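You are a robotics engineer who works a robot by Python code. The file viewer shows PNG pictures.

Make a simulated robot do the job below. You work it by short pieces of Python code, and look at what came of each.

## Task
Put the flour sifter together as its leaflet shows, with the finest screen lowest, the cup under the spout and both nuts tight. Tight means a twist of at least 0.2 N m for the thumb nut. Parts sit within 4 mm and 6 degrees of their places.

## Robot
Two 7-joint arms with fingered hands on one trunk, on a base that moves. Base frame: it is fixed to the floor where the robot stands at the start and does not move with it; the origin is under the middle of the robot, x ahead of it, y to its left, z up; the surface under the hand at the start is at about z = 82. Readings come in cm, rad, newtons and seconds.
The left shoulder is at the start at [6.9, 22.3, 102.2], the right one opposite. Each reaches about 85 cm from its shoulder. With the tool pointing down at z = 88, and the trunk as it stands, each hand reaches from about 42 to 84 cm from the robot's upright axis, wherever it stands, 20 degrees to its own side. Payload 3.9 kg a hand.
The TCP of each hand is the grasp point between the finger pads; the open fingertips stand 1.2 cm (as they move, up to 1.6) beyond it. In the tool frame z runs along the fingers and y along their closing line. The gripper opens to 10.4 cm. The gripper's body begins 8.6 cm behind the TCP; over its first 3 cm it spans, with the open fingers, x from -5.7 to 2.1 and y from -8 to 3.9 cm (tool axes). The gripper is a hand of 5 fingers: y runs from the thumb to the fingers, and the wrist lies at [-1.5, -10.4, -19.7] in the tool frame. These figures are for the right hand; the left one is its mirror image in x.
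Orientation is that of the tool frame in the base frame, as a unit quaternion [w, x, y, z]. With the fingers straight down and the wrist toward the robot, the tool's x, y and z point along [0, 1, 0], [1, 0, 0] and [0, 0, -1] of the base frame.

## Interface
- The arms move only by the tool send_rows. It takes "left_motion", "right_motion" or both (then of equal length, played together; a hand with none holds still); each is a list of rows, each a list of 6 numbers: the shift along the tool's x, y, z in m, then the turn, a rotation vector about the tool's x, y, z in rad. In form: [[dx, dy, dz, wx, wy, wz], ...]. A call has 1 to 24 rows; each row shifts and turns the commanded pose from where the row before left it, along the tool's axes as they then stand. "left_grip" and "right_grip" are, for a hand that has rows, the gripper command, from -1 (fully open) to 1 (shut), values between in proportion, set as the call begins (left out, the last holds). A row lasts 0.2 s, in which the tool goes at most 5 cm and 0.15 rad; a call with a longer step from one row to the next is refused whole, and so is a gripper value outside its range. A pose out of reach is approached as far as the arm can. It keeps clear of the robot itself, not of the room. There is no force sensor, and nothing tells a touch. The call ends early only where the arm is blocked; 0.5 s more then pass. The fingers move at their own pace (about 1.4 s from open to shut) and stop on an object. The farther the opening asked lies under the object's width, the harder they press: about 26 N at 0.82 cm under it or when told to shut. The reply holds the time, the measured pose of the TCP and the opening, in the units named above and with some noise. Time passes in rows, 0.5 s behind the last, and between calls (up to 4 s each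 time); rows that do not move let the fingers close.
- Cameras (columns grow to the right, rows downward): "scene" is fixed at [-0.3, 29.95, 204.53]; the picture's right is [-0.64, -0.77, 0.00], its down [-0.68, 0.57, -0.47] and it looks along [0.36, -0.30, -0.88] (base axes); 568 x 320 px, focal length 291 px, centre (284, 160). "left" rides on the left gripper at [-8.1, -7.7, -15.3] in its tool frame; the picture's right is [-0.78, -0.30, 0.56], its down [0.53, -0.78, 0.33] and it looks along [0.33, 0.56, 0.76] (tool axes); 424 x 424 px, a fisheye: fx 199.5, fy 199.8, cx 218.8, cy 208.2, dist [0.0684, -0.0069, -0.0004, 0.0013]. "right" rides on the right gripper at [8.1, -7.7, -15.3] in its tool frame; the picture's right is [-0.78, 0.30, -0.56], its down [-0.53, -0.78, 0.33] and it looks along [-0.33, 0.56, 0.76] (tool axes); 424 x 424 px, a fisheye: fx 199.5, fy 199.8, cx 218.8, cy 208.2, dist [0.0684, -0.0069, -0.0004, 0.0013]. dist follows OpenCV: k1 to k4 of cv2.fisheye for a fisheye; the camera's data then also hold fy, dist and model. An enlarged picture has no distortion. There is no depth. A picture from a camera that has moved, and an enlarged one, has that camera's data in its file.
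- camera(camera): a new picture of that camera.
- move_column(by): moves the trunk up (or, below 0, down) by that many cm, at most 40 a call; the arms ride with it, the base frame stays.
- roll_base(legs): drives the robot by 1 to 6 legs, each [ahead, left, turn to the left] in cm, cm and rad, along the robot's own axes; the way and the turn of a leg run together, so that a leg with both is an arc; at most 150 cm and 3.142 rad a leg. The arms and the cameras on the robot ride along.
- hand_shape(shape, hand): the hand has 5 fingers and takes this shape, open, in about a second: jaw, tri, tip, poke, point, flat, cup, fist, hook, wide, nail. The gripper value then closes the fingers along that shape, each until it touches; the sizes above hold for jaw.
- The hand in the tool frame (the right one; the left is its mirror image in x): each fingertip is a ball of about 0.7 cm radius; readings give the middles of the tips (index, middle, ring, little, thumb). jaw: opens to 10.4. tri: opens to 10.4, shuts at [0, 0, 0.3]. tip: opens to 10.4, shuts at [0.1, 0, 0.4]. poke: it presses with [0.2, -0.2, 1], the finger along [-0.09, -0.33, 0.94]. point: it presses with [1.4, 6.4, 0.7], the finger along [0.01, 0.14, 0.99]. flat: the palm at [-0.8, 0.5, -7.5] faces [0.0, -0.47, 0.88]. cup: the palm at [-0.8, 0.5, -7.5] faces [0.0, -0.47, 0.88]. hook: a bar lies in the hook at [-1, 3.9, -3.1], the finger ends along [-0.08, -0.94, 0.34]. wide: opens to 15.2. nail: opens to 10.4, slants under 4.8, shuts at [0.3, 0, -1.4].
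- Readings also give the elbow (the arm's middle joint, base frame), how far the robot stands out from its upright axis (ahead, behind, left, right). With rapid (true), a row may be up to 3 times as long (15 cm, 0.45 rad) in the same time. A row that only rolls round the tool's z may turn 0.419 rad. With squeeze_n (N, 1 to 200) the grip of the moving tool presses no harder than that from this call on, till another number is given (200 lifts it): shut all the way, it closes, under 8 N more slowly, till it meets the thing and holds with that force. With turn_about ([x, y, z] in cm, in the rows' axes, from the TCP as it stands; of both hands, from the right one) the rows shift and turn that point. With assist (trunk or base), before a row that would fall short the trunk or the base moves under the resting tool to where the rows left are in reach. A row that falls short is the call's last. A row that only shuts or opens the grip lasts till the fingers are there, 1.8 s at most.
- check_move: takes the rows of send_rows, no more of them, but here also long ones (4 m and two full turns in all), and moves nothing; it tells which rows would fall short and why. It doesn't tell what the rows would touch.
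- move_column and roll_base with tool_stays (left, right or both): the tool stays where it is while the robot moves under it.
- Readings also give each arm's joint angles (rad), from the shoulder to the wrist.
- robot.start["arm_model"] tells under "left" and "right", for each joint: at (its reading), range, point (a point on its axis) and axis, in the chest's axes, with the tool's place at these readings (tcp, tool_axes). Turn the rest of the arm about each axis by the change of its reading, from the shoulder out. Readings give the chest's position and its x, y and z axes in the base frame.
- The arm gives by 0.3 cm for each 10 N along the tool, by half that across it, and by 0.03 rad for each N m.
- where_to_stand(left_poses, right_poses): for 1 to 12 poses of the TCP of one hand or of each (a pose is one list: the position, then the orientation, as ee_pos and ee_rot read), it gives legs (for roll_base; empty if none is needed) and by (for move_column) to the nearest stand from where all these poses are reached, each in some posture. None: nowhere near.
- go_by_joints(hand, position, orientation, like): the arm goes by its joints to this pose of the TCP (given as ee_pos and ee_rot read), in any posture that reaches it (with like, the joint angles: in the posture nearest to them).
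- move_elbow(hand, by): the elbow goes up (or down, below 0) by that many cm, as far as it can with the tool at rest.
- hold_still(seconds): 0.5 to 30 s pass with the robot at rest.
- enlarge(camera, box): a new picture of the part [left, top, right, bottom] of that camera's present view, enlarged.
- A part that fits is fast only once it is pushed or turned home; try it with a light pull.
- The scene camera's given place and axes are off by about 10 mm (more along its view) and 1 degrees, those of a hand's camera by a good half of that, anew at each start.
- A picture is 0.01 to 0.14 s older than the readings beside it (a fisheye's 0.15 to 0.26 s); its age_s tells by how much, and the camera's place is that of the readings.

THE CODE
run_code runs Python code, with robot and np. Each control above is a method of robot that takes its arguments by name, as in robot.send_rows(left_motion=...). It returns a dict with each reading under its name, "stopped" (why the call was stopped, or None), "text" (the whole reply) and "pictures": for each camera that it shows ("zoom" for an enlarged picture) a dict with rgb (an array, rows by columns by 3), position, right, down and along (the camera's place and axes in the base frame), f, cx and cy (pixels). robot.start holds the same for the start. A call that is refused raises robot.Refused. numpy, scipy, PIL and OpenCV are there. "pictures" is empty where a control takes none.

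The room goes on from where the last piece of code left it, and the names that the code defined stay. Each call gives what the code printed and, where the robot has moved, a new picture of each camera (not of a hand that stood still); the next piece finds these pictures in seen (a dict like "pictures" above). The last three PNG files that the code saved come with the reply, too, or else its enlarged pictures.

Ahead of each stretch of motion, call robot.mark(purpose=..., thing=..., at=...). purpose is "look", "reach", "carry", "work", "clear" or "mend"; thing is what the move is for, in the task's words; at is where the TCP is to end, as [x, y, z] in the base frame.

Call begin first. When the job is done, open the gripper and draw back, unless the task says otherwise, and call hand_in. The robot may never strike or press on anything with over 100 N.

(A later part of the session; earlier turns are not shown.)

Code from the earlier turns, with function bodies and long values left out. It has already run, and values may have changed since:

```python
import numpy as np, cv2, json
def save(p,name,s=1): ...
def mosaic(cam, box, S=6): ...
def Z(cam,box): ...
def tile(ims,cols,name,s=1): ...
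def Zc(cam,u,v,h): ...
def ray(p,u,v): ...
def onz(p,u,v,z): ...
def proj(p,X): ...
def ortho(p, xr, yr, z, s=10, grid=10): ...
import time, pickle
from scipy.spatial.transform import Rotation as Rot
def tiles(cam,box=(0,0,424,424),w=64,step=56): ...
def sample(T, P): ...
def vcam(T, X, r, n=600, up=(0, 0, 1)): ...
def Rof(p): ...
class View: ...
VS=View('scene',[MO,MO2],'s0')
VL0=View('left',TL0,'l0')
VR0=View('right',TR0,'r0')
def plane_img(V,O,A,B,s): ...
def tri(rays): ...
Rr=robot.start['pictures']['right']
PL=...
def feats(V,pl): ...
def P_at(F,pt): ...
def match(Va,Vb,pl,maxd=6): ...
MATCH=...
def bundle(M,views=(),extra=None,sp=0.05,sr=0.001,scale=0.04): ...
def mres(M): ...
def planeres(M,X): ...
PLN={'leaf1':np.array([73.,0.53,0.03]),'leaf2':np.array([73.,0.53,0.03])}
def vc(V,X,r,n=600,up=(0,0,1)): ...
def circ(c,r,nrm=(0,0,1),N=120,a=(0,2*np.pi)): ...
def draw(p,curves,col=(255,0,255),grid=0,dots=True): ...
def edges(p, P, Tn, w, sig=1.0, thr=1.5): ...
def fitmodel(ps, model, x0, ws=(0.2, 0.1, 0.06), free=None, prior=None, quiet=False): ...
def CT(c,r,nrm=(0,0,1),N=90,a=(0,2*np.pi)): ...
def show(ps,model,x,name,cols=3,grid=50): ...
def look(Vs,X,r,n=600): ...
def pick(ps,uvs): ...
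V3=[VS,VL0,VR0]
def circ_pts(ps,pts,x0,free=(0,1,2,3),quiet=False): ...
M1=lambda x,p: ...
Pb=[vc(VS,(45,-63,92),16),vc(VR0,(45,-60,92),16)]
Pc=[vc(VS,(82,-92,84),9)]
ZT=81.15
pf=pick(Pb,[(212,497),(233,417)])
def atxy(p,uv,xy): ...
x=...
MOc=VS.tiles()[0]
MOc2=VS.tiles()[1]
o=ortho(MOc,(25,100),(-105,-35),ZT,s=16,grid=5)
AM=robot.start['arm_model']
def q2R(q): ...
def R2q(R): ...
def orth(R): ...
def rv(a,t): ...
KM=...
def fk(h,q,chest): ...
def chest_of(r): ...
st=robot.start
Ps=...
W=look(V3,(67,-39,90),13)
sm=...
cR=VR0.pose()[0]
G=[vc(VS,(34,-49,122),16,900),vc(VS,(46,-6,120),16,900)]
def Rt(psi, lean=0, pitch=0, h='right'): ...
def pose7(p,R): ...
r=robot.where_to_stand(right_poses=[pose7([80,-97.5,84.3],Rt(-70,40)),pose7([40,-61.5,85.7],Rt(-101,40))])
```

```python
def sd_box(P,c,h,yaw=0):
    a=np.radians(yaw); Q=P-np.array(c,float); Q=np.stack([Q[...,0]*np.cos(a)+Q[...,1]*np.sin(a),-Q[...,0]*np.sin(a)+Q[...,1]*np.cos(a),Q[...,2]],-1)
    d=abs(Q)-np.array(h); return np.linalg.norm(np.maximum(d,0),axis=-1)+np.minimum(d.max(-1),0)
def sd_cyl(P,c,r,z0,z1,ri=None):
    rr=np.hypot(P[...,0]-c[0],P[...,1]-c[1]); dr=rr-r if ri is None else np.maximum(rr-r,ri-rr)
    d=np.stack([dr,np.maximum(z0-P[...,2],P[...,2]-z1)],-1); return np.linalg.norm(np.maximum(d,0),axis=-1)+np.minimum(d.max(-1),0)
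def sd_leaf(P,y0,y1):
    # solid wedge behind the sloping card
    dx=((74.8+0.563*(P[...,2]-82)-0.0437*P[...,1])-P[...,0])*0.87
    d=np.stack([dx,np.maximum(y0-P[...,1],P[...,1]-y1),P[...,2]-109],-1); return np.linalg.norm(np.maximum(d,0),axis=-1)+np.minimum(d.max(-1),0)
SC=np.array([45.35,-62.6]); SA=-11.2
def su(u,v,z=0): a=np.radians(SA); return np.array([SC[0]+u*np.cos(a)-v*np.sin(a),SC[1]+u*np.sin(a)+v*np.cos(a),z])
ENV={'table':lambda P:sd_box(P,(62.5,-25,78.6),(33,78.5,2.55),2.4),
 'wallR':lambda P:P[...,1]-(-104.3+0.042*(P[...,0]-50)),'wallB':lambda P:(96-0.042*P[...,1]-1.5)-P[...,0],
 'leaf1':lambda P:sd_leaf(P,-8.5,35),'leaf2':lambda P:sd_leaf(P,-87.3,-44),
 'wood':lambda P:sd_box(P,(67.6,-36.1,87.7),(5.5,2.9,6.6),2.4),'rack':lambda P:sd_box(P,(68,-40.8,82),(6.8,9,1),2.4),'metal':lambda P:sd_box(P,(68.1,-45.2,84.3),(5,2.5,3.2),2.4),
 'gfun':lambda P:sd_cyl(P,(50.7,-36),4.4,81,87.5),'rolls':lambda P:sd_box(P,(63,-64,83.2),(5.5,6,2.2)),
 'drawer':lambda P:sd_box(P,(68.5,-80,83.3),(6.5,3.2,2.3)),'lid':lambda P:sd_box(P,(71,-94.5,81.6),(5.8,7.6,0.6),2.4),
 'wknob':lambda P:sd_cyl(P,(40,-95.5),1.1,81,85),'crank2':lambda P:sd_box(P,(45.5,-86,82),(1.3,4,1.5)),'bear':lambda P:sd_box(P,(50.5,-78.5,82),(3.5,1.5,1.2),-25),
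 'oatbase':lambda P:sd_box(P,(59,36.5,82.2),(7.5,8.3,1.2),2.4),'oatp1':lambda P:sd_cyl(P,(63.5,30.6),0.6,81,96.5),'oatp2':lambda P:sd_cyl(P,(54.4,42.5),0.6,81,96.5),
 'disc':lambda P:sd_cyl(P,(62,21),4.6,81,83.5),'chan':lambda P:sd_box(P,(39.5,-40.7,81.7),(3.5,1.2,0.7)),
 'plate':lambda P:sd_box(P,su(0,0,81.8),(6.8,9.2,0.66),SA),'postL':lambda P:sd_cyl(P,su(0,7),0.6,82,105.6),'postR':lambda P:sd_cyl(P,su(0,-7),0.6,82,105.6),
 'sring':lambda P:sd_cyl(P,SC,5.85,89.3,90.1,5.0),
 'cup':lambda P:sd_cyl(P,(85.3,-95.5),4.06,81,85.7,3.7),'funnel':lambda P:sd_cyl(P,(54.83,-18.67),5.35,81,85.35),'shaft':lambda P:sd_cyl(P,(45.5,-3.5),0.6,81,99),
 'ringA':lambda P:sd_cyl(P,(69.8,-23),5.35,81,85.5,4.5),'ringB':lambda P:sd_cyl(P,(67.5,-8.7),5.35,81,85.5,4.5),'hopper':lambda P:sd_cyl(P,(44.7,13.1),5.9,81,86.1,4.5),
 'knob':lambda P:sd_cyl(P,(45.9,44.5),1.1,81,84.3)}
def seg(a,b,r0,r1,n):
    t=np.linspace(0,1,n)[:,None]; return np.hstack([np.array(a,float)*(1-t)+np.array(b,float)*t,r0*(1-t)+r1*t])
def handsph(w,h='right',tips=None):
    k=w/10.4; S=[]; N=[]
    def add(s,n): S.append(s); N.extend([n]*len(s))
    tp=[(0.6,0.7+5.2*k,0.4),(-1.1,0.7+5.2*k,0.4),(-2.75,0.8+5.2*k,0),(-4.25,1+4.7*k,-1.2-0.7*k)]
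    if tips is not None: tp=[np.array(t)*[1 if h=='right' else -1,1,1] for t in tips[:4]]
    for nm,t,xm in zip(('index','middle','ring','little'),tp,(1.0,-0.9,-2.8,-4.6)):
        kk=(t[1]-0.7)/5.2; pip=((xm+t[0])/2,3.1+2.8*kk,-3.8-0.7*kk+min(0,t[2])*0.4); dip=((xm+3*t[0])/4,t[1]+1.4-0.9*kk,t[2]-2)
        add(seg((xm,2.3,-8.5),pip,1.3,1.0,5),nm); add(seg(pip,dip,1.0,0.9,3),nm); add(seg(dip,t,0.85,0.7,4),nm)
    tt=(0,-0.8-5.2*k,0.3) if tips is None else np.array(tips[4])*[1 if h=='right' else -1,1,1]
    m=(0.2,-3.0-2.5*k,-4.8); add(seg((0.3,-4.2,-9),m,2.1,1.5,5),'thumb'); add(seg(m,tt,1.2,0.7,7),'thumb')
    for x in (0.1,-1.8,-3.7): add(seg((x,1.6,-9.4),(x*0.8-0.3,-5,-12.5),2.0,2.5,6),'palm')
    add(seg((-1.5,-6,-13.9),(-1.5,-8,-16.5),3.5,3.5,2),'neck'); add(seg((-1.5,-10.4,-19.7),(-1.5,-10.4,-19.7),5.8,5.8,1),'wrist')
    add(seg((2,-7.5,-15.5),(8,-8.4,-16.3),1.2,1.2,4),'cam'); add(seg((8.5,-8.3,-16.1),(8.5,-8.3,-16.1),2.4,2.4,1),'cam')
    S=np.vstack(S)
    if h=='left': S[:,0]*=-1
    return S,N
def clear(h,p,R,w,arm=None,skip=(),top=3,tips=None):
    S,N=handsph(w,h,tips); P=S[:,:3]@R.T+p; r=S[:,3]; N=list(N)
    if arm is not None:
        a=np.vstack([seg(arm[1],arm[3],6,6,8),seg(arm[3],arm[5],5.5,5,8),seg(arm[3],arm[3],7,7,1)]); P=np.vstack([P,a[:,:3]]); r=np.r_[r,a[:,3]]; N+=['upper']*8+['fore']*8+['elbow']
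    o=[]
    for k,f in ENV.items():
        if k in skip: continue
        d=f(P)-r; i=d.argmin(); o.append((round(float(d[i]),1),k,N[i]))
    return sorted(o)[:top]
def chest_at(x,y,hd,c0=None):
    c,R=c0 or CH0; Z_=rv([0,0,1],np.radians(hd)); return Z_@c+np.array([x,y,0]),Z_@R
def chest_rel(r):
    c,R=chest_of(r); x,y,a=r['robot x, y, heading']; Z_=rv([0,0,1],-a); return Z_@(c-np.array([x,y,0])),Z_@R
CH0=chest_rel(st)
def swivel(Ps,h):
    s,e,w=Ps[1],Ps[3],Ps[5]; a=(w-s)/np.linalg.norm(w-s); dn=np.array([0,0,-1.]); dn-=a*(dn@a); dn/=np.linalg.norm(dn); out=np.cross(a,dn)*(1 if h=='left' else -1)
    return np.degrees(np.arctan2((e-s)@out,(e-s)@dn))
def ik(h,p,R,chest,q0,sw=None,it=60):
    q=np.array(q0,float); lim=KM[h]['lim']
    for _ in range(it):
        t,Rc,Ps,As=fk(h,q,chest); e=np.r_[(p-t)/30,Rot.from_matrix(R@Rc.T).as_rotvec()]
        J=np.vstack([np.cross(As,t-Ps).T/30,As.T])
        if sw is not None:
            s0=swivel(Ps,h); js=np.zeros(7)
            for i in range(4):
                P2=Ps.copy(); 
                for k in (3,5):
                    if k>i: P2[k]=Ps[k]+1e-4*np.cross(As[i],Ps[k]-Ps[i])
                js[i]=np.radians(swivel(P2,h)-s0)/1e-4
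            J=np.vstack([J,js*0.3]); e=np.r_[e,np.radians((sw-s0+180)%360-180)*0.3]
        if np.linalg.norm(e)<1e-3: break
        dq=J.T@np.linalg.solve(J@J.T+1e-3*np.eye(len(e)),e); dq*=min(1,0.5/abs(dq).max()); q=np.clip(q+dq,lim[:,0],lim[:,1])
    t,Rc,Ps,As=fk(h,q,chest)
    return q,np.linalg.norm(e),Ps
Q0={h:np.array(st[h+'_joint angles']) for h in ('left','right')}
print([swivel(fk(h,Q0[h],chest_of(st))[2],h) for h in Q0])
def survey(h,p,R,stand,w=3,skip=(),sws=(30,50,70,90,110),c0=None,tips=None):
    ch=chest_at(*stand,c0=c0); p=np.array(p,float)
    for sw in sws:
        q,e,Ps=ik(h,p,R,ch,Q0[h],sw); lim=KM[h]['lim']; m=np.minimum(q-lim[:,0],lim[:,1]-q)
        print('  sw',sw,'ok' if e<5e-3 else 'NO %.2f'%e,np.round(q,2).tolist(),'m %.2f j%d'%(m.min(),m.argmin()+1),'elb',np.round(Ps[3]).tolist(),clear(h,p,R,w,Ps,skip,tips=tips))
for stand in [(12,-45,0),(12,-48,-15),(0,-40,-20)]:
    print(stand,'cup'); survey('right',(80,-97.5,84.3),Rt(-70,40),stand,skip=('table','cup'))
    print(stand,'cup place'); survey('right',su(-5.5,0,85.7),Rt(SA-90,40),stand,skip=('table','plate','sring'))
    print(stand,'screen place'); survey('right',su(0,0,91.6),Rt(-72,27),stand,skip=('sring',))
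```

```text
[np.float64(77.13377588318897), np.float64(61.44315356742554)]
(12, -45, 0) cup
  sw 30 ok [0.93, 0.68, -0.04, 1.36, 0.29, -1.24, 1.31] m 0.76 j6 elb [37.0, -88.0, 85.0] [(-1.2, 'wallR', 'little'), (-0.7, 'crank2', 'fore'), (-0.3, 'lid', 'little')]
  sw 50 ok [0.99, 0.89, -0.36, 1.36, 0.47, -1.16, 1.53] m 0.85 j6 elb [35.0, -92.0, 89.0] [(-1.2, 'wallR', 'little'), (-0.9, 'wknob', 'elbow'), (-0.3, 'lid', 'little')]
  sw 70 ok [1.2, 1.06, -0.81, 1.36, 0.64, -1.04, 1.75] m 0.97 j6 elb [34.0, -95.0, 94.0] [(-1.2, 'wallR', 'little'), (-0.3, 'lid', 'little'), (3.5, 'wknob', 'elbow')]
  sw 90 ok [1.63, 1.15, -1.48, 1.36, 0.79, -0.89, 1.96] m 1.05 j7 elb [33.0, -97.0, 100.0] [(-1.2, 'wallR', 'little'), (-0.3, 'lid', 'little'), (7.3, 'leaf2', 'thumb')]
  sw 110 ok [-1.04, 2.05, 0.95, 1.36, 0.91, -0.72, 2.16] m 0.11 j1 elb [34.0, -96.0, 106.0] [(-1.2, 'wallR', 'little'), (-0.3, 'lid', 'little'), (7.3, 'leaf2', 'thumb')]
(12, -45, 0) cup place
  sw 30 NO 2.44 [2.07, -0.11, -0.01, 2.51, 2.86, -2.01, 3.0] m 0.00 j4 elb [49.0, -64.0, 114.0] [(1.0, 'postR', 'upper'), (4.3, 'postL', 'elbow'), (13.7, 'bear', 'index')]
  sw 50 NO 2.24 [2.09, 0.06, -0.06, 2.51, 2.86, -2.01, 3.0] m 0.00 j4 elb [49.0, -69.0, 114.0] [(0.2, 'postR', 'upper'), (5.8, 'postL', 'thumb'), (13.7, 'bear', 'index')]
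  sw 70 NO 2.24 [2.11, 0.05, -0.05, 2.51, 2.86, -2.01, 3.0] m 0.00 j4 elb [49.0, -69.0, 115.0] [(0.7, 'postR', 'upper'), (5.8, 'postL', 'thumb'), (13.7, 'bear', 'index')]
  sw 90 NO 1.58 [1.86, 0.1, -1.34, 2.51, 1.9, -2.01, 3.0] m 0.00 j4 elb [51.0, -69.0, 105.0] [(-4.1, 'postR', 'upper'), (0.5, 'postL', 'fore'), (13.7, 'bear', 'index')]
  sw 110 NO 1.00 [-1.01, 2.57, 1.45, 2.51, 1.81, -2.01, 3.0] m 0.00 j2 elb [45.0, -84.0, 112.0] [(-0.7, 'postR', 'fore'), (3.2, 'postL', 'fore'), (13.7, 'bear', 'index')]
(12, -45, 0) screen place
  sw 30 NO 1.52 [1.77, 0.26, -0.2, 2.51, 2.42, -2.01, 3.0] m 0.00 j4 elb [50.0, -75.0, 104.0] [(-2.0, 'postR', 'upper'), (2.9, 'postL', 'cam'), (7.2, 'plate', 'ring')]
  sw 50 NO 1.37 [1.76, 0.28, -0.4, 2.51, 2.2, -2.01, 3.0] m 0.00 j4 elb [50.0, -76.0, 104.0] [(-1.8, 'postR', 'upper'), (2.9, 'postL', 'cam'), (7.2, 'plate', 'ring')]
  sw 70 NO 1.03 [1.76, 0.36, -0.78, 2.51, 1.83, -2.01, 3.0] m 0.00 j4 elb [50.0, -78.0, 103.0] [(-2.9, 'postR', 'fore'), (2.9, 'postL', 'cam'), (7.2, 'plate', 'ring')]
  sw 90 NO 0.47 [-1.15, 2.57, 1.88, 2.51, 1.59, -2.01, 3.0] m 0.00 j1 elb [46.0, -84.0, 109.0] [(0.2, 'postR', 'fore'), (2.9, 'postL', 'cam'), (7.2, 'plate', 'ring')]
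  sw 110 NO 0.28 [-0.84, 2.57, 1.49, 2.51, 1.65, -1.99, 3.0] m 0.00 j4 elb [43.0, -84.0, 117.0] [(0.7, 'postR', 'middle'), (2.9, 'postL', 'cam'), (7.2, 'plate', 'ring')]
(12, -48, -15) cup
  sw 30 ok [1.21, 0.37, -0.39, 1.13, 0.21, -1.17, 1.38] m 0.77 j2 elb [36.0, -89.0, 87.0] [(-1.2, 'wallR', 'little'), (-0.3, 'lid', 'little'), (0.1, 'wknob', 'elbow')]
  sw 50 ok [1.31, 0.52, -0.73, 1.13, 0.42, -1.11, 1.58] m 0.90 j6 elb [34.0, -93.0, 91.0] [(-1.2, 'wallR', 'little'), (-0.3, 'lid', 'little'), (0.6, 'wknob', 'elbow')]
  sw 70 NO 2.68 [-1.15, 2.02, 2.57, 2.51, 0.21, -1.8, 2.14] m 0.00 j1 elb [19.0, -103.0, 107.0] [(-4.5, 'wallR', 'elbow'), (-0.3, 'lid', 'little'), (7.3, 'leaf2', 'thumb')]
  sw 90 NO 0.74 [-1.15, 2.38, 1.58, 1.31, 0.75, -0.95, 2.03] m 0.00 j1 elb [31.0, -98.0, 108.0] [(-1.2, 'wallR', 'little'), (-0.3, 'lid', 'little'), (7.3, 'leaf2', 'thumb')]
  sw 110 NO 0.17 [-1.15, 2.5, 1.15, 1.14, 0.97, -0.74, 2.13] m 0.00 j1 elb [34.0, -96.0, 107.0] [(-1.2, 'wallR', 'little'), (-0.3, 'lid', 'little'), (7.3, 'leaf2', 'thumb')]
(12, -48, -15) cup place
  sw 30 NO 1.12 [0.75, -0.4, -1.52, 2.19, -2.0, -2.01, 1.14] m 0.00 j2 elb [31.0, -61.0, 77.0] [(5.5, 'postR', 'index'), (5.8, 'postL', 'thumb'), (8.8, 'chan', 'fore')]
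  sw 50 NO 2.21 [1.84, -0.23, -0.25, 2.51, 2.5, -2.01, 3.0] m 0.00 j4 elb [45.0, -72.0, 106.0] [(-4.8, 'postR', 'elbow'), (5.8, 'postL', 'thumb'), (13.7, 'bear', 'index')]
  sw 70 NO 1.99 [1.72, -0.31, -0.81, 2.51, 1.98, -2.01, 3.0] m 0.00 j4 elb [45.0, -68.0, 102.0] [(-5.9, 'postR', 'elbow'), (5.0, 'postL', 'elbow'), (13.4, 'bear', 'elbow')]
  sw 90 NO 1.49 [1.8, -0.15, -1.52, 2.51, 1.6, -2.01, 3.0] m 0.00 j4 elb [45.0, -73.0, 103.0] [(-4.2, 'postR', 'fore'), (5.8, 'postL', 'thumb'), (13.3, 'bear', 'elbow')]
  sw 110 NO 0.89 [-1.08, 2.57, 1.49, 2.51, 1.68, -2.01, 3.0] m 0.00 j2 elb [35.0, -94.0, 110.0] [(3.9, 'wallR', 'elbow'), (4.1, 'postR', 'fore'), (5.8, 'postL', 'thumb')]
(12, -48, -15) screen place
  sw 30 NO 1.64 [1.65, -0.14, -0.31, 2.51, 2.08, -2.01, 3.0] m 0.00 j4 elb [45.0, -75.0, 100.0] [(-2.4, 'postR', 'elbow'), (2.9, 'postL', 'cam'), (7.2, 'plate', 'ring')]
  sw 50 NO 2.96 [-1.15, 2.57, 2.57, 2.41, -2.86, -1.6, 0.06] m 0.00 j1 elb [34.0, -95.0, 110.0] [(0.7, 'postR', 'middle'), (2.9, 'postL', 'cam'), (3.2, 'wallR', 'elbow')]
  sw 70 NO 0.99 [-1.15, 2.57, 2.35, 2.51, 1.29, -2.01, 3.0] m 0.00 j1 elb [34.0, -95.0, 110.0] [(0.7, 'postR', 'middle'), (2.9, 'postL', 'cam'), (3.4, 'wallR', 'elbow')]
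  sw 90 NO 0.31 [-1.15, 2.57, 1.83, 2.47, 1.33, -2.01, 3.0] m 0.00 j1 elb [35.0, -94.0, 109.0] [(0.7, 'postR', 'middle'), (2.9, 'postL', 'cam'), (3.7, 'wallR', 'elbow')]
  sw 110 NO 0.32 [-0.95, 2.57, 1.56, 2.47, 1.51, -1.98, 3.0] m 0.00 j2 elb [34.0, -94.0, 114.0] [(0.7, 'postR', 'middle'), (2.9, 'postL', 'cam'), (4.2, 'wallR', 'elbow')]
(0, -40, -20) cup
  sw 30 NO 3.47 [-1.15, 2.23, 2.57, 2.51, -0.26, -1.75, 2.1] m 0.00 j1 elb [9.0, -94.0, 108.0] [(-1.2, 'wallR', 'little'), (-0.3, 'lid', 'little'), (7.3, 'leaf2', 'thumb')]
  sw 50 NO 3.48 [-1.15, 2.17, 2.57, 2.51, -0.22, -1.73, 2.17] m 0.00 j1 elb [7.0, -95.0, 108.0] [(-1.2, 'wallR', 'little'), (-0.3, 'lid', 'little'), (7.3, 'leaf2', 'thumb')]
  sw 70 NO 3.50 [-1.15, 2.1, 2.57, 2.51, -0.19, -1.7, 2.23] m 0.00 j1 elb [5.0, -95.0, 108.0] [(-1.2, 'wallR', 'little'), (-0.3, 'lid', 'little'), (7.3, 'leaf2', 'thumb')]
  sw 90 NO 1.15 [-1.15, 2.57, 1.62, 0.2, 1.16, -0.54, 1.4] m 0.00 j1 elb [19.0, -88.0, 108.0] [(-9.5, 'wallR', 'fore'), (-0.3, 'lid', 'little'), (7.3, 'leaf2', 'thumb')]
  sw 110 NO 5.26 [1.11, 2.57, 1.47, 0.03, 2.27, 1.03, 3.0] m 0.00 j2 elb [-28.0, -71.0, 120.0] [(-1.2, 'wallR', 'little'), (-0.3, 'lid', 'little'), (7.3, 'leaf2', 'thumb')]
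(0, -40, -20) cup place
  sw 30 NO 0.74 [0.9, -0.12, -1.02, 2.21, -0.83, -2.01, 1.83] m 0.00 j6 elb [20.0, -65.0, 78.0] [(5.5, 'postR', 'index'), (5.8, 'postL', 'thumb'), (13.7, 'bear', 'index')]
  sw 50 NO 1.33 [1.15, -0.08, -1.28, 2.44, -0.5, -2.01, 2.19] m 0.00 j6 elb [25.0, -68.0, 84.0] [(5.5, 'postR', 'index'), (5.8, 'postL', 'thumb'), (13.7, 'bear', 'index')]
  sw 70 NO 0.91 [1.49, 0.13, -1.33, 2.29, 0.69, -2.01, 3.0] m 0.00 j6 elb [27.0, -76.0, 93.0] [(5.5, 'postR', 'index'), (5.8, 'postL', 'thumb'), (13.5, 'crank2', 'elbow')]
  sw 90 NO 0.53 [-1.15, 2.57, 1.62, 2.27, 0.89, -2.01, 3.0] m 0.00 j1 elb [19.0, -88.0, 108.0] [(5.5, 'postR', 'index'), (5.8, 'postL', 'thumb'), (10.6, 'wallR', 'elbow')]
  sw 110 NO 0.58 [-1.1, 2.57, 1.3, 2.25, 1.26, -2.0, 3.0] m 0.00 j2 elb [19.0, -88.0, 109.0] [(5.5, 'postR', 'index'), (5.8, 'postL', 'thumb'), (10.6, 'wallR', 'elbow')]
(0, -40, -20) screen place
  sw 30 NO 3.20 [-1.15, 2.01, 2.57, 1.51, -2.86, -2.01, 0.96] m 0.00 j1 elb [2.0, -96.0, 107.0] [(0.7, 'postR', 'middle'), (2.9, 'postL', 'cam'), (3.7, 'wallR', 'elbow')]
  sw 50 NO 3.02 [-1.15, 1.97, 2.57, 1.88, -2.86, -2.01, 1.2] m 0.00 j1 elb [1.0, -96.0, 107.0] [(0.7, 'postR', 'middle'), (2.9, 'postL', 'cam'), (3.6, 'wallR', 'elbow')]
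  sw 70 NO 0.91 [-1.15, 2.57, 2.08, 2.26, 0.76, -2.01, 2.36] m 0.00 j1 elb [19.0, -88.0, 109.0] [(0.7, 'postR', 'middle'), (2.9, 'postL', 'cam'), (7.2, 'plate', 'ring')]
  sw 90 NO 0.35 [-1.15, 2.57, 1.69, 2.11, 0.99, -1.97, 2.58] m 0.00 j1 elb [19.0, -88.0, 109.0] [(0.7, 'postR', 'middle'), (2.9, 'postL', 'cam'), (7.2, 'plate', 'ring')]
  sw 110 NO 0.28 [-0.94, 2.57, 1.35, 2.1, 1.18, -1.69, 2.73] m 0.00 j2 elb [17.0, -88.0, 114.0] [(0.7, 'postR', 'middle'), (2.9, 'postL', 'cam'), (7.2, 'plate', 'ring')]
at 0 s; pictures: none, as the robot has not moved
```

```python
def pk1(a,p,q):
    p=p-a*(a@p); q=q-a*(a@q); return np.arctan2(a@np.cross(p,q),p@q)
def dec3(a1,a2,a3,R):
    # R = rot(a1,t1) rot(a2,t2) rot(a3,t3)
    p=a3; q=R@a3; d=a1@a2; al=(d*(a2@p)-a1@q)/(d*d-1); be=(d*(a1@q)-a2@p)/(d*d-1); c=np.cross(a1,a2)
    g2=(1-al*al-be*be-2*al*be*d)/(c@c)
    if g2<0: return []
    o=[]
    for g in (np.sqrt(g2),-np.sqrt(g2)):
        z=al*a1+be*a2+g*c; t2=pk1(a2,p,z); t1=pk1(a1,z,q); R3=(rv(a1,t1)@rv(a2,t2)).T@R
        e=np.cross(a3,a2); o.append((t1,t2,pk1(a3,e,R3@e)))
    return o
for h,k in KM.items():
    k['S']=k['P'][1]; k['W']=k['P'][5]; k['Wt']=k['R'].T@(k['W']-k['tcp'])
    q4=np.linspace(k['lim'][3,0]+0.25,k['lim'][3,1],300); k['q4']=q4
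    k['d4']=np.array([np.linalg.norm(k['P'][3]+rv(k['A'][3],t-k['at'][3])@(k['W']-k['P'][3])-k['S']) for t in q4])
def aik(h,p,R,chest,sw):
    k=KM[h]; c,Rc=chest; Wb=np.array(p,float)+R@k['Wt']; Sb=Rc@k['S']+c; d=np.linalg.norm(Wb-Sb)
    if d>k['d4'].max() or d<k['d4'].min(): return None
    q4=np.interp(-d,-k['d4'],k['q4']); R4=rv(k['A'][3],q4-k['at'][3]); w0=k['P'][3]+R4@(k['W']-k['P'][3])-k['S']; e0=k['P'][3]-k['S']
    a0=w0/np.linalg.norm(w0); b0=e0-a0*(a0@e0); b0/=np.linalg.norm(b0)
    a=(Wb-Sb)/d; dn=np.array([0,0,-1.]); dn-=a*(dn@a); dn/=np.linalg.norm(dn); out=np.cross(a,dn)*(1 if h=='left' else -1)
    b=dn*np.cos(np.radians(sw))+out*np.sin(np.radians(sw))
    Rs=Rc.T@np.stack([a,b,np.cross(a,b)],1)@np.stack([a0,b0,np.cross(a0,b0)],1).T
    Rw=(Rs@R4).T@Rc.T@R@k['R'].T; best=None; lim=k['lim']; mid=lim.mean(1)
    for s in dec3(*k['A'][:3],Rs):
        for w in dec3(*k['A'][4:],Rw):
            q=np.r_[s,q4-k['at'][3],w]+k['at']; q=(q-mid+np.pi)%(2*np.pi)-np.pi+mid
            m=np.minimum(q-lim[:,0],lim[:,1]-q).min()
            sc=m-(1 if q[5]>0 else 0)-(1 if q[1]>2.0 else 0)*0.3
            if best is None or sc>best[0]: best=(sc,m,q)
    if best is None: return None
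    return best[2],best[1]
def survey(h,p,R,stand,w=3,skip=(),sws=(10,30,50,70,90,110),c0=None,tips=None):
    ch=chest_at(*stand,c0=c0); p=np.array(p,float)
    for sw in sws:
        o=aik(h,p,R,ch,sw)
        if o is None: print('  sw',sw,'out of reach'); continue
        q,m=o; Ps=fk(h,q,ch)[2]
        print('  sw',sw,np.round(q,2).tolist(),'m %.2f'%m,'elb',np.round(Ps[3]).tolist(),clear(h,p,R,w,Ps,skip,tips=tips))
def bestm(h,p,R,stand,c0=None,sws=(25,40,55,70,85,100)):
    ch=chest_at(*stand,c0=c0); b=(-9,0)
    for sw in sws:
        o=aik(h,np.array(p,float),R,ch,sw)
        if o and o[1]>b[0] and o[0][5]<0: b=(o[1],sw)
    return b
print(aik('right',*fk('right',Q0['right'],chest_of(st))[:2],chest_of(st),61.44))
def up(dz): return (CH0[0]+[0,0,dz],CH0[1])
tasks={'cupPl':(su(-5.5,0,85.7),Rt(SA-90,40)),'scrLo':(su(0,0,91.6),Rt(-72,27)),'scrHi':(su(0,0,108.5),Rt(-72,27)),'ringLo':(su(-4.9,0,94),Rt(SA,0,10)),'ringHi':(su(-4.9,0,111),Rt(SA,0,10)),'shaftHi':(su(0,0,110),Rt(SA))}
for dz in (0,15):
  print('dz',dz,list(tasks))
  for stand in [(x,y,hd) for hd in (0,-25,-45) for x in (0,-12) for y in (-15,-30,-45)]:
    print(stand,['%.2f/%d'%bestm('right',*t,stand,up(dz)) for t in tasks.values()])
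```

```text
(array([ 0.66793948,  1.81496395,  0.36109775,  1.65499787,  1.82696592,
       -1.71604107,  0.16900964]), np.float64(0.291088932532382))
dz 0 ['cupPl', 'scrLo', 'scrHi', 'ringLo', 'ringHi', 'shaftHi']
(0, -15, 0) ['0.05/85', '0.32/70', '0.49/100', '0.31/55', '0.55/85', '0.56/85']
(0, -30, 0) ['-9.00/0', '0.12/100', '0.03/100', '0.01/55', '0.39/85', '0.43/100']
(0, -45, 0) ['-0.28/100', '-0.00/100', '-0.14/100', '0.00/85', '0.20/100', '0.31/100']
(-12, -15, 0) ['0.20/85', '0.57/85', '0.45/100', '0.65/70', '0.60/85', '0.43/70']
(-12, -30, 0) ['-0.12/100', '0.44/100', '0.32/100', '0.40/70', '0.41/85', '0.44/85']
(-12, -45, 0) ['-0.15/100', '0.19/100', '0.06/100', '0.40/100', '0.40/100', '0.44/100']
(0, -15, -25) ['0.17/85', '0.64/100', '0.49/100', '0.57/70', '0.54/85', '0.57/85']
(0, -30, -25) ['-0.06/100', '0.40/100', '0.29/100', '0.33/70', '0.46/85', '0.53/100']
(0, -45, -25) ['-0.18/100', '0.15/100', '0.02/100', '0.33/100', '0.36/100', '0.41/100']
(-12, -15, -25) ['0.32/85', '0.80/100', '0.65/100', '0.95/85', '0.73/85', '0.42/40']
(-12, -30, -25) ['0.04/85', '0.55/100', '0.43/100', '0.79/100', '0.60/100', '0.62/100']
(-12, -45, -25) ['-0.12/100', '0.36/100', '0.24/100', '0.62/100', '0.54/100', '0.38/100']
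(0, -15, -45) ['0.32/85', '0.77/100', '0.66/100', '0.90/85', '0.75/85', '0.54/100']
(0, -30, -45) ['-0.00/85', '0.54/100', '0.41/100', '0.64/85', '0.63/100', '0.49/100']
(0, -45, -45) ['-0.06/100', '0.21/100', '0.19/100', '0.42/100', '0.40/100', '0.25/100']
(-12, -15, -45) ['0.46/85', '0.35/100', '-9.00/0', '0.57/100', '0.36/100', '-9.00/0']
(-12, -30, -45) ['0.22/85', '0.23/100', '0.11/100', '0.46/100', '0.35/100', '-9.00/0']
(-12, -45, -45) ['-0.13/85', '-0.05/100', '-0.16/100', '0.19/100', '0.12/100', '-9.00/0']
dz 15 ['cupPl', 'scrLo', 'scrHi', 'ringLo', 'ringHi', 'shaftHi']
(0, -15, 0) ['0.24/25', '0.34/25', '0.33/85', '0.28/25', '0.33/55', '0.60/85']
(0, -30, 0) ['0.03/25', '0.15/70', '0.14/100', '-9.00/0', '0.04/55', '0.32/85']
(0, -45, 0) ['-0.11/100', '-0.06/85', '-0.01/100', '-9.00/0', '0.03/85', '0.29/100']
(-12, -15, 0) ['0.44/25', '0.74/100', '0.59/100', '0.62/40', '0.67/70', '0.76/85']
(-12, -30, 0) ['0.13/25', '0.46/100', '0.42/100', '0.37/40', '0.43/85', '0.60/85']
(-12, -45, 0) ['0.02/100', '0.22/100', '0.18/100', '0.37/85', '0.42/100', '0.60/100']
(0, -15, -25) ['0.42/25', '0.66/85', '0.66/100', '0.54/40', '0.59/70', '0.76/85']
(0, -30, -25) ['0.10/25', '0.42/100', '0.39/100', '0.30/25', '0.36/70', '0.68/100']
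(0, -45, -25) ['-0.01/100', '0.16/100', '0.14/100', '0.30/85', '0.36/100', '0.57/100']
(-12, -15, -25) ['0.52/25', '0.84/85', '0.79/100', '0.99/70', '0.93/85', '0.82/85']
(-12, -30, -25) ['0.27/25', '0.63/100', '0.54/100', '0.76/70', '0.81/100', '0.76/100']
(-12, -45, -25) ['0.09/25', '0.39/85', '0.35/100', '0.62/85', '0.62/100', '0.49/100']
(0, -15, -45) ['0.49/25', '0.77/85', '0.77/100', '0.88/70', '0.92/85', '0.70/100']
(0, -30, -45) ['0.24/25', '0.55/85', '0.53/100', '0.61/55', '0.66/85', '0.59/100']
(0, -45, -45) ['0.02/25', '0.22/70', '0.21/100', '0.42/85', '0.43/100', '0.32/100']
(-12, -15, -45) ['0.41/85', '0.34/85', '0.34/100', '0.59/85', '0.56/100', '-9.00/0']
(-12, -30, -45) ['0.20/70', '0.22/85', '0.22/100', '0.47/85', '0.46/100', '0.16/100']
(-12, -45, -45) ['-0.13/55', '-0.06/85', '-0.06/100', '0.19/85', '0.19/100', '-0.03/100']
at 0 s; pictures: none, as the robot has not moved
```

```python
survey('right',(80,-97.5,84.3),Rt(-70,40),(11,-38,0),skip=('table','cup','lid'))
LOG=[]; ST=[robot.start]
def upd(r,tag=''):
    if 'right_ee_pos' in r:
        ST[0]=r; LOG.append((tag,{k:v for k,v in r.items() if k!='pictures'},{k:{a:b for a,b in v.items() if a!='rgb'} for k,v in r.get('pictures',{}).items()}))
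    return r
upd(robot.start,'start')
def cur(h): r=ST[0]; return np.array(r[h+'_ee_pos'],float),q2R(r[h+'_ee_rot'])
def brief(r,hs=('right',)):
    print('t',r['time'],'stopped',r['stopped'],'base',r['robot x, y, heading'],'chest',r['chest position'])
    for h in hs:
        q=np.array(r[h+'_joint angles']); Ps=fk(h,q,chest_of(r))[2]
        print(' ',h,r[h+'_ee_pos'],r[h+'_ee_rot'],'w',r[h+'_width'],'q',np.round(q,2).tolist(),'elb',r[h+'_elbow'],'sw %.0f'%swivel(Ps,h))
robot.mark(purpose='reach',thing='cup',at=[80,-97.5,84.3])
r=upd(robot.hand_shape(shape='tri',hand='right'),'tri'); print(r['text'])
```

```text
sw 10 [1.07, 0.58, 0.23, 1.08, 0.19, -1.14, 0.96] m 0.86 elb [39.0, -79.0, 86.0] [(-1.2, 'wallR', 'little'), (-0.7, 'crank2', 'fore'), (0.9, 'bear', 'elbow')]
  sw 30 [1.05, 0.75, -0.06, 1.08, 0.39, -1.09, 1.16] m 0.92 elb [37.0, -83.0, 88.0] [(-1.2, 'wallR', 'little'), (1.4, 'crank2', 'fore'), (4.8, 'bear', 'elbow')]
  sw 50 [1.11, 0.92, -0.41, 1.08, 0.6, -1.0, 1.35] m 1.01 elb [35.0, -86.0, 91.0] [(-1.2, 'wallR', 'little'), (4.4, 'crank2', 'fore'), (4.5, 'wknob', 'elbow')]
  sw 70 [1.3, 1.05, -0.87, 1.08, 0.79, -0.88, 1.52] m 1.04 elb [34.0, -88.0, 95.0] [(-1.2, 'wallR', 'little'), (6.5, 'wknob', 'elbow'), (7.3, 'leaf2', 'thumb')]
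  sw 90 [1.64, 1.12, -1.48, 1.08, 0.97, -0.74, 1.69] m 1.04 elb [33.0, -89.0, 100.0] [(-1.2, 'wallR', 'little'), (7.3, 'leaf2', 'thumb'), (10.0, 'drawer', 'wrist')]
  sw 110 [2.01, 1.08, -2.12, 1.08, 1.15, -0.58, 1.83] m 0.45 elb [34.0, -89.0, 105.0] [(-1.2, 'wallR', 'little'), (7.3, 'leaf2', 'thumb'), (10.0, 'drawer', 'wrist')]
time: 0.9
left_ee_pos: [50.28, -4.81, 110.27]
left_ee_rot: [-0.002, 0.707, 0.707, 0.0]
left_width: 10.37
left_shape: jaw
left_fingertips: [[-0.59, 5.79, 0.25], [1.14, 5.93, 0.45], [2.81, 6.0, 0.06], [4.29, 5.69, -1.89], [0.04, -5.89, 0.1]]
left_joint angles: [2.098, 0.045, -1.033, 1.443, 1.141, -2.012, 1.211]
left_elbow: [37.74, 22.06, 113.37]
right_ee_pos: [35.98, -49.64, 112.55]
right_ee_rot: [-0.002, 0.707, 0.707, 0.0]
right_width: 10.2
right_shape: tri
right_fingertips: [[0.85, 5.78, 0.36], [-0.86, 5.88, 0.4], [-2.53, -0.73, -5.0], [-3.61, -1.0, -5.52], [-0.01, -5.86, 0.26]]
right_joint angles: [0.672, 1.813, 0.36, 1.656, 1.826, -1.719, 0.171]
right_elbow: [4.68, -53.88, 110.67]
trunk travel left (down, up): [-15.0, 24.1]
robot x, y, heading: [0.42, 0.17, -0.001]
stands out: [57.7, 43.2, 28.9, 60.6]
chest position: [3.04, -0.26, 103.04]
chest axes: [[0.9783, 0.0005, -0.207], [0.0, 1.0, 0.0024], [0.207, -0.0024, 0.9783]]
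at 1 s; pictures: scene
```

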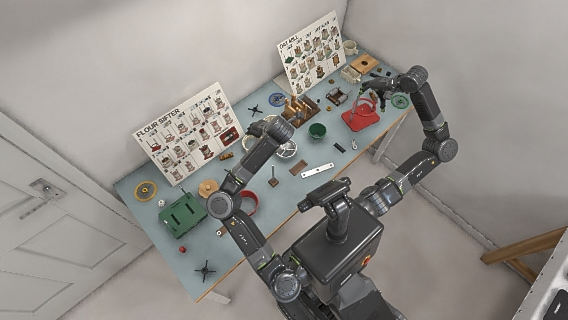

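```python
SHAPE={'right':'tri','left':'jaw'}
def handsph(w,h='right',tips=None,shape=None):
    shape=shape or SHAPE[h]; k=w/10.4; S=[]; N=[]
    def add(s,n): S.append(s); N.extend([n]*len(s))
    tp=[(0.6,0.7+5.2*k,0.4),(-1.1,0.7+5.2*k,0.4),(-2.75,0.8+5.2*k,0),(-4.25,1+4.7*k,-1.2-0.7*k)]
    nc={'jaw':4,'wide':4,'tri':2,'tip':1,'nail':1}[shape]
    if shape=='tri': tp[0]=(0.85,)+tp[0][1:]; tp[1]=(-0.85,)+tp[1][1:]
    if nc==1: tp[0]=(0.15,)+tp[0][1:]
    for i,(nm,t,xm) in enumerate(zip(('index','middle','ring','little'),tp,(1.0,-0.9,-2.8,-4.6))):
        if i<nc:
            kk=(t[1]-0.7)/5.2; pip=((xm+t[0])/2,3.1+2.8*kk,-3.8-0.7*kk+min(0,t[2])*0.4); dip=((xm+3*t[0])/4,t[1]+1.4-0.9*kk,t[2]-2)
        else:
            dz=-0.6 if i==3 else 0; t=(xm*0.85,-0.8,-5+dz); pip=(xm,3.0,-4.0+dz); dip=(xm*0.9,0.7,-2.9+dz)
        add(seg((xm,2.3,-8.5),pip,1.3,1.0,5),nm); add(seg(pip,dip,1.0,0.9,3),nm); add(seg(dip,t,0.85,0.7,4),nm)
    tt=(0,-0.8-5.2*k,0.3); m=(0.2,-3.0-2.5*k,-4.8); add(seg((0.3,-4.2,-9),m,2.1,1.5,5),'thumb'); add(seg(m,tt,1.2,0.7,7),'thumb')
    for x in (0.1,-1.8,-3.7): add(seg((x,1.6,-9.4),(x*0.8-0.3,-5,-12.5),2.0,2.5,6),'palm')
    add(seg((-1.5,-6,-13.9),(-1.5,-8,-16.5),3.5,3.5,2),'neck'); add(seg((-1.5,-10.4,-19.7),(-1.5,-10.4,-19.7),5.8,5.8,1),'wrist')
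    add(seg((2,-7.5,-15.5),(8,-8.4,-16.3),1.2,1.2,4),'cam'); add(seg((8.5,-8.3,-16.1),(8.5,-8.3,-16.1),2.4,2.4,1),'cam')
    S=np.vstack(S)
    if h=='left': S[:,0]*=-1
    return S,N
r=upd(robot.roll_base(legs=[[10.5,-38,0]]),'roll1'); brief(r,('right','left')); print(r['stands out'])
```

```text
t 3.7 stopped None base [10.45, -38.01, 0.001] chest [13.65, -38.32, 102.85]
  right [46.75, -87.34, 112.78] [-0.001, 0.706, 0.708, -0.001] w 10.2 q [0.67, 1.82, 0.36, 1.66, 1.83, -1.72, 0.17] elb [15.43, -92.02, 110.71] sw 62
  left [60.76, -42.72, 110.27] [-0.001, 0.706, 0.708, 0.0] w 10.37 q [2.1, 0.05, -1.03, 1.45, 1.14, -2.01, 1.21] elb [48.13, -15.59, 113.53] sw 77
[57.7, 43.2, 29.1, 60.4]
at 4 s; pictures: scene, right, left
```

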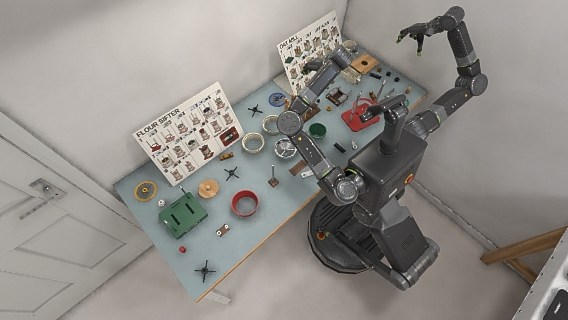

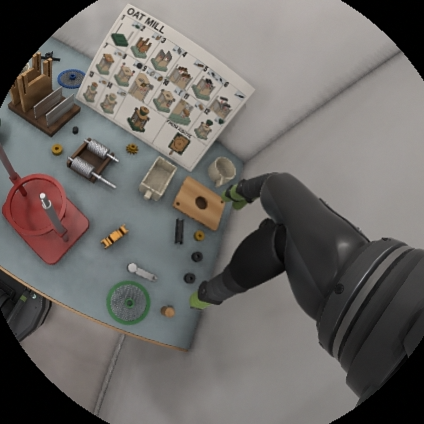

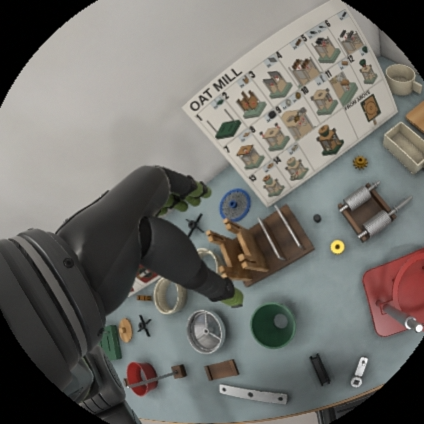

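```python
def tiles_for(cam,pts,w=70):
    # sharp tiles that cover the given 3D points
    p=robot.camera(camera=cam)['pictures'][cam]; uv=proj(View(cam,[p]).tiles()[0],np.array(pts,float)); T=[]
    W,H=(568,320) if cam=='scene' else (424,424); bw,bh=(568/6,320/6) if cam=='scene' else (w,w)
    ok=(uv[:,0]>0)&(uv[:,0]<W)&(uv[:,1]>0)&(uv[:,1]<H)
    if cam!='scene': ok&=np.hypot(uv[:,0]-218.8,uv[:,1]-208.2)<245
    uv=uv[ok]
    if len(uv)==0: return [p]
    lo=uv.min(0); hi=uv.max(0); sx,sy=bw-6,bh-6
    nx=max(1,int(np.ceil((hi[0]-lo[0])/sx))); ny=max(1,int(np.ceil((hi[1]-lo[1])/sy))); x0=(lo[0]+hi[0]-nx*sx)/2; y0=(lo[1]+hi[1]-ny*sy)/2
    for i in range(nx):
        for j in range(ny):
            a,b=x0+i*sx,y0+j*sy
            if not ((uv[:,0]>=a-1)&(uv[:,0]<=a+sx+1)&(uv[:,1]>=b-1)&(uv[:,1]<=b+sy+1)).any(): continue
            a=min(max(a-3,0),W-bw); b=min(max(b-3,0),H-bh)
            try: T.append(Z(cam,[a,b,a+bw,b+bh]))
            except robot.Refused as e: pass
    return T+[p]
def boxpts(lo,hi,n=9): return np.stack(np.meshgrid(*[np.linspace(a,b,n) for a,b in zip(lo,hi)]),-1).reshape(-1,3)
def planepts(pl,n=14):
    d=PL[pl]; a,b=np.meshgrid(np.linspace(0,1,n),np.linspace(0,1,n)); return (np.array(d['O'])+a[...,None]*np.array(d['A'])+b[...,None]*np.array(d['B'])).reshape(-1,3)
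VIEWS={'l0':VL0,'r0':VR0}
def grab(cam,name,pts):
    V=View(cam,tiles_for(cam,pts),name,{k:v for k,v in ST[0].items() if k!='pictures'}); VIEWS[name]=V; return V
t=time.time()
VR1=grab('right','r1',np.vstack([boxpts((30,-105,81),(92,-30,86),16),planepts('leaf2'),boxpts((43,-71,85),(48,-54,106))]))
VL1=grab('left','l1',np.vstack([boxpts((30,-105,81),(92,15,86),20),planepts('leaf2'),boxpts((43,-71,85),(48,-54,106))]))
VS1=grab('scene','s1',boxpts((28,-105,81),(92,52,86),24))
print(time.time()-t,len(VR1.T),len(VL1.T),len(VS1.T))
PL['leaf1'].update(O=(87.9,35,108),A=(1.9,-44,0),B=(-14.6,0,-26)); PL['leaf2'].update(O=(91.3,-42,108),A=(1.9,-44,0),B=(-14.6,0,-26)); PL['table'].update(O=(95,55,82))
for Va,Vb in ((VS,VL1),(VS,VR1),(VL1,VR1),(VL0,VL1),(VR0,VR1),(VR0,VL1)):
    for pl in ('leaf2','table'):
        m=match(Va,Vb,pl,3); 
        if len(m)>200: m=[m[i] for i in np.random.permutation(len(m))[:200]]
        print(Va.name,Vb.name,pl,len(m),end='; '); MATCH+=m
for sc in (0.2,0.04): r,X=bundle(MATCH,views=[VL0,VR0,VL1,VR1],scale=sc,sp=0.2,sr=0.003)
for v in (VL0,VR0,VL1,VR1): print(v.name,np.round(v.d[:3],2),np.round(np.degrees(v.d[3:]),2))
print(PLN)
Cp=look([VS1,VL1,VR1],(83.5,-96,84),8); Pb=look([VS1,VL1,VR1],(45.3,-62.6,88),12)
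show(Cp+Pb,None,None,'a.png')
```

```text
48.60526132583618 25 32 18
s0 l1 leaf2 200; s0 l1 table 109; s0 r1 leaf2 200; s0 r1 table 21; l1 r1 leaf2 200; l1 r1 table 32; l0 l1 leaf2 200; l0 l1 table 16; r0 r1 leaf2 200; r0 r1 table 16; r0 l1 leaf2 200; r0 l1 table 46; median miss 0.009352479868191444 inl 0.9128065395095368
left [ 0.338 -0.09  -0.046] [-0.106 -0.452 -0.383] sd [0.356 0.356 0.355] [0.288 0.282 0.243]
right [-0.181 -0.228 -0.377] [ 0.331 -0.056  0.308] sd [0.36  0.361 0.359] [0.295 0.247 0.272]
scene [-0.165 -0.255  0.763] [ 1.104  0.631 -0.042] sd [0.565 0.55  0.577] [0.252 0.268 0.257]
median miss 0.009183472811608875 inl 0.9125969398448962
left [ 0.275 -0.157 -0.072] [ 0.144 -0.627 -0.465] sd [0.354 0.355 0.354] [0.284 0.277 0.233]
right [-0.193 -0.228 -0.338] [0.609 0.109 0.445] sd [0.358 0.359 0.359] [0.288 0.241 0.266]
scene [0.018 0.014 0.813] [1.328 0.469 0.078] sd [0.548 0.534 0.556] [0.246 0.262 0.245]
l0 [-0.01  0.07 -0.02] [-0.05 -0.02 -0.02]
r0 [0.05 0.08 0.02] [-0.03  0.04 -0.  ]
l1 [ 0.01 -0.12  0.01] [ 0.07 -0.05  0.08]
r1 [-0.06 -0.01  0.01] [ 0.06 -0.11 -0.  ]
{'leaf1': array([7.40082258e+01, 5.61363760e-01, 4.55937616e-02]), 'leaf2': array([7.40152115e+01, 5.60725073e-01, 4.59192358e-02])}
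at 4 s; pictures: a.png
```

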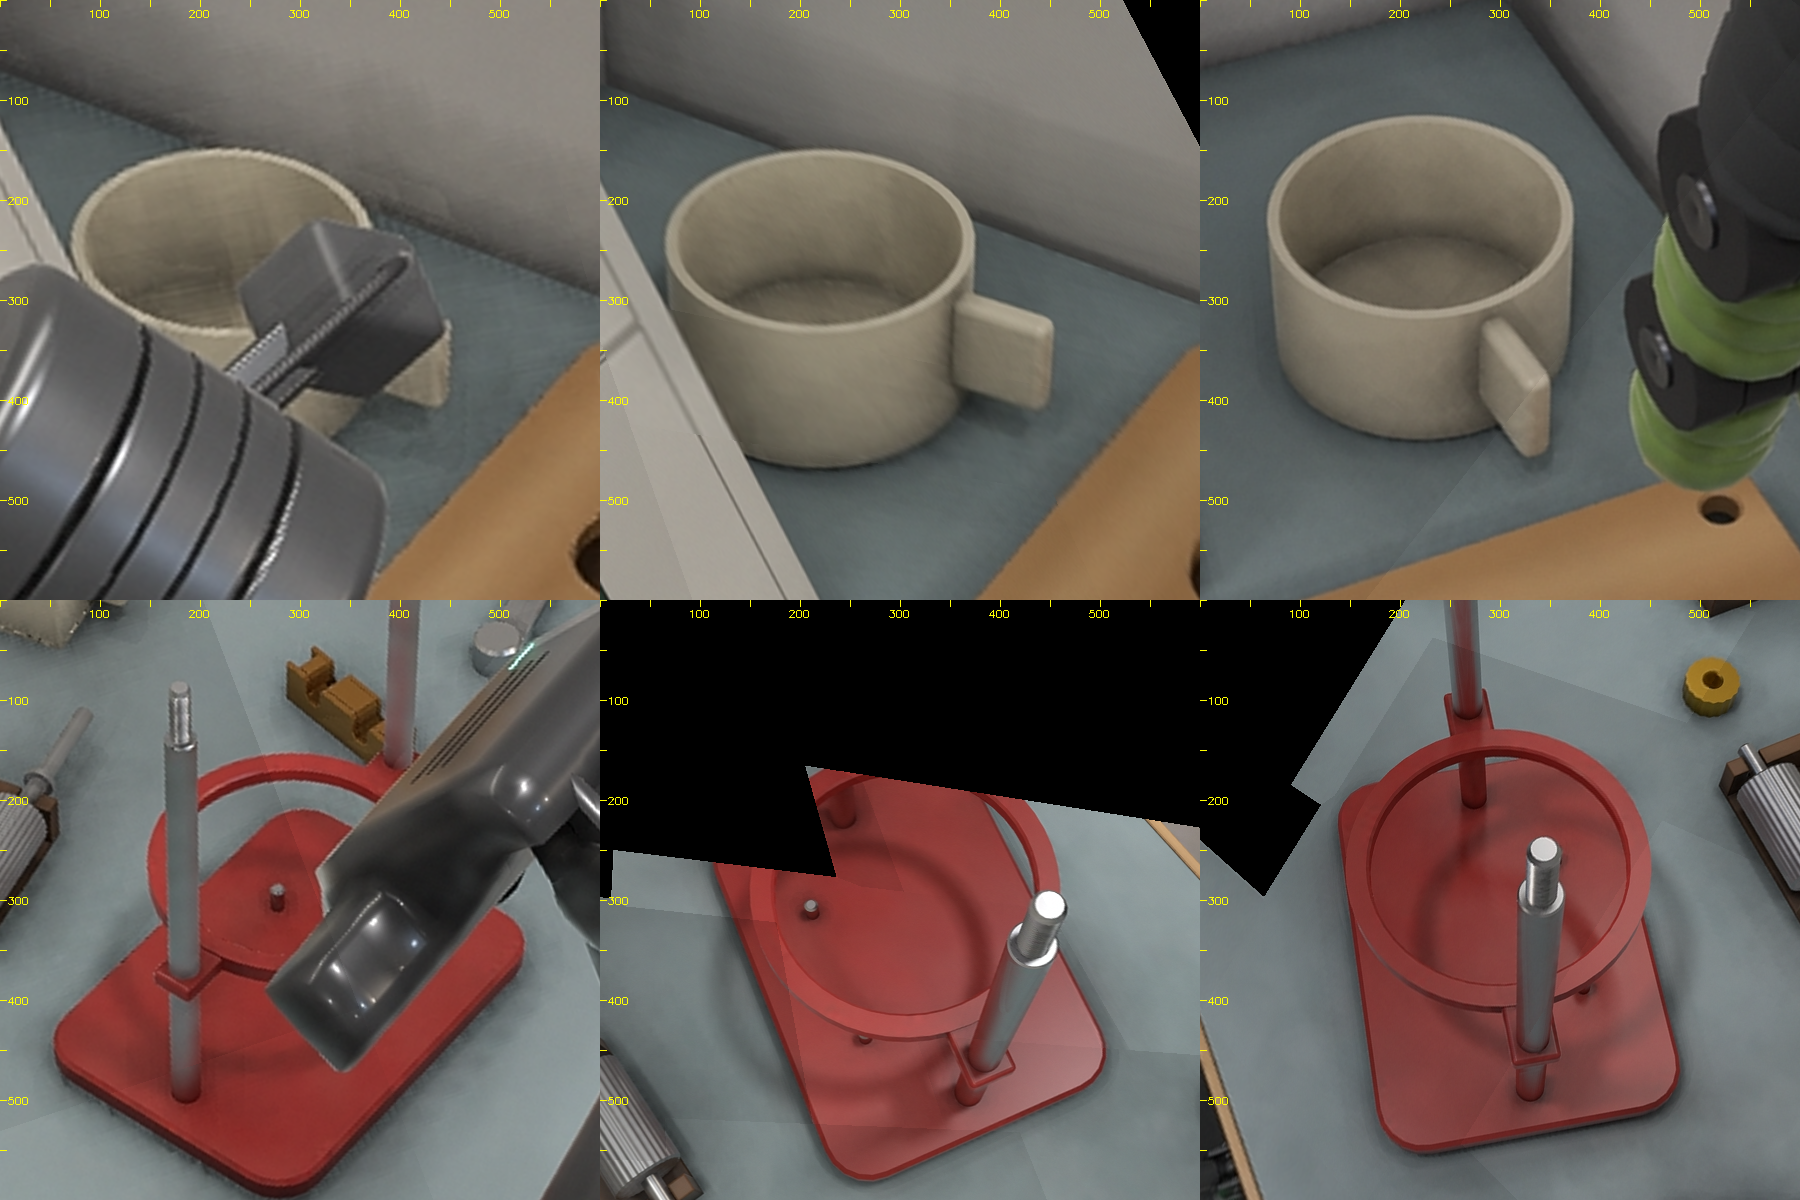

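```python
x=circ_pts(Cp,[[(72,243),(220,148)],[(66,240),(375,238),(220,149),(220,333)],[(68,215),(373,215),(220,115),(220,320)]],(85,-95,85.7,4.05)); cupx=fitmodel(Cp[1:],M1,x,(0.08,0.05))
print('bottom',circ_pts(Cp,[[],[(220,468)],[(220,440)]],(cupx[0],cupx[1],81,cupx[3]),free=[2]))
print('handle top outer');h1=pick(Cp[1:],[(446,324),(335,381)]);print('top inner');h0=pick(Cp[1:],[(366,298),(292,319)]);print('bottom outer');pick(Cp[1:],[(443,406),(335,453)])
print('handle az',np.degrees(np.arctan2(*(h1-cupx[:3])[[1,0]])),np.degrees(np.arctan2(*(h1-h0)[[1,0]])),np.linalg.norm((h1-cupx[:3])[:2]))
print('wall foot',[np.round(onz(Cp[2],u,v,81.1),1) for u,v in [(315,5),(450,200)]],[np.round(onz(Cp[1],u,v,81.1),1) for u,v in [(10,85),(590,297)]])
print('lid edge',[np.round(onz(Cp[2],u,v,81.9),1) for u,v in [(135,597),(440,497),(545,480)]])
print('post L top');pL=pick(Pb[:2],[(180,687),(449,305)][:0] or [(180,87),(449,305)])
Pr=[vc(VS1,su(0,-7,104),4),vc(VR1,su(0,-7,104),4)]
x=circ_pts(Pb,[[(148,270),(295,152)],[(150,300),(460,300),(290,438)],[(146,268),(451,268),(298,129),(260,398)]],(45.3,-62.6,90,5.85))
x=circ_pts(Pb,[[],[(174,300),(438,290),(300,414)],[(167,268),(430,268),(298,149),(270,383)]],x)
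show(Pr+[vc(VR1,(60,-96,82),8)],None,None,'a.png')
```

```text
circ [ 84.77 -94.27  86.6    4.02] rms 0.039
fit [ 84.797 -94.259  86.61    4.009] med 0.015 inl 0.79
circ [ 84.8  -94.26  82.18   4.01] rms 0.002
bottom [ 84.79711958 -94.25873495  82.18458683   4.00872126]
handle top outer
[ 78.34 -94.93  86.14] [0.01 0.01]
top inner
[ 80.59 -94.66  86.24] [0.06 0.06]
bottom outer
[ 78.36 -94.97  83.49] [0.03 0.03]
handle az -174.06768498302208 -173.21667024483122 6.492130436402176
wall foot [array([  99.4, -102.7,   81.1]), array([  88.9, -102.9,   81.1])] [array([  99.7, -103.2,   81.1]), array([  78.9, -103.9,   81.1])]
lid edge [array([ 77. , -89.1,  81.9]), array([ 77.4, -97.5,  81.9]), array([  76.9, -100.3,   81.9])]
post L top
[ 46.5  -55.37 106.08] [0.01 0.01]
circ [ 45.41 -62.14  90.91   5.74] rms 0.033
circ [ 45.36 -62.2   90.74   4.95] rms 0.032
at 4 s; pictures: a.png
```

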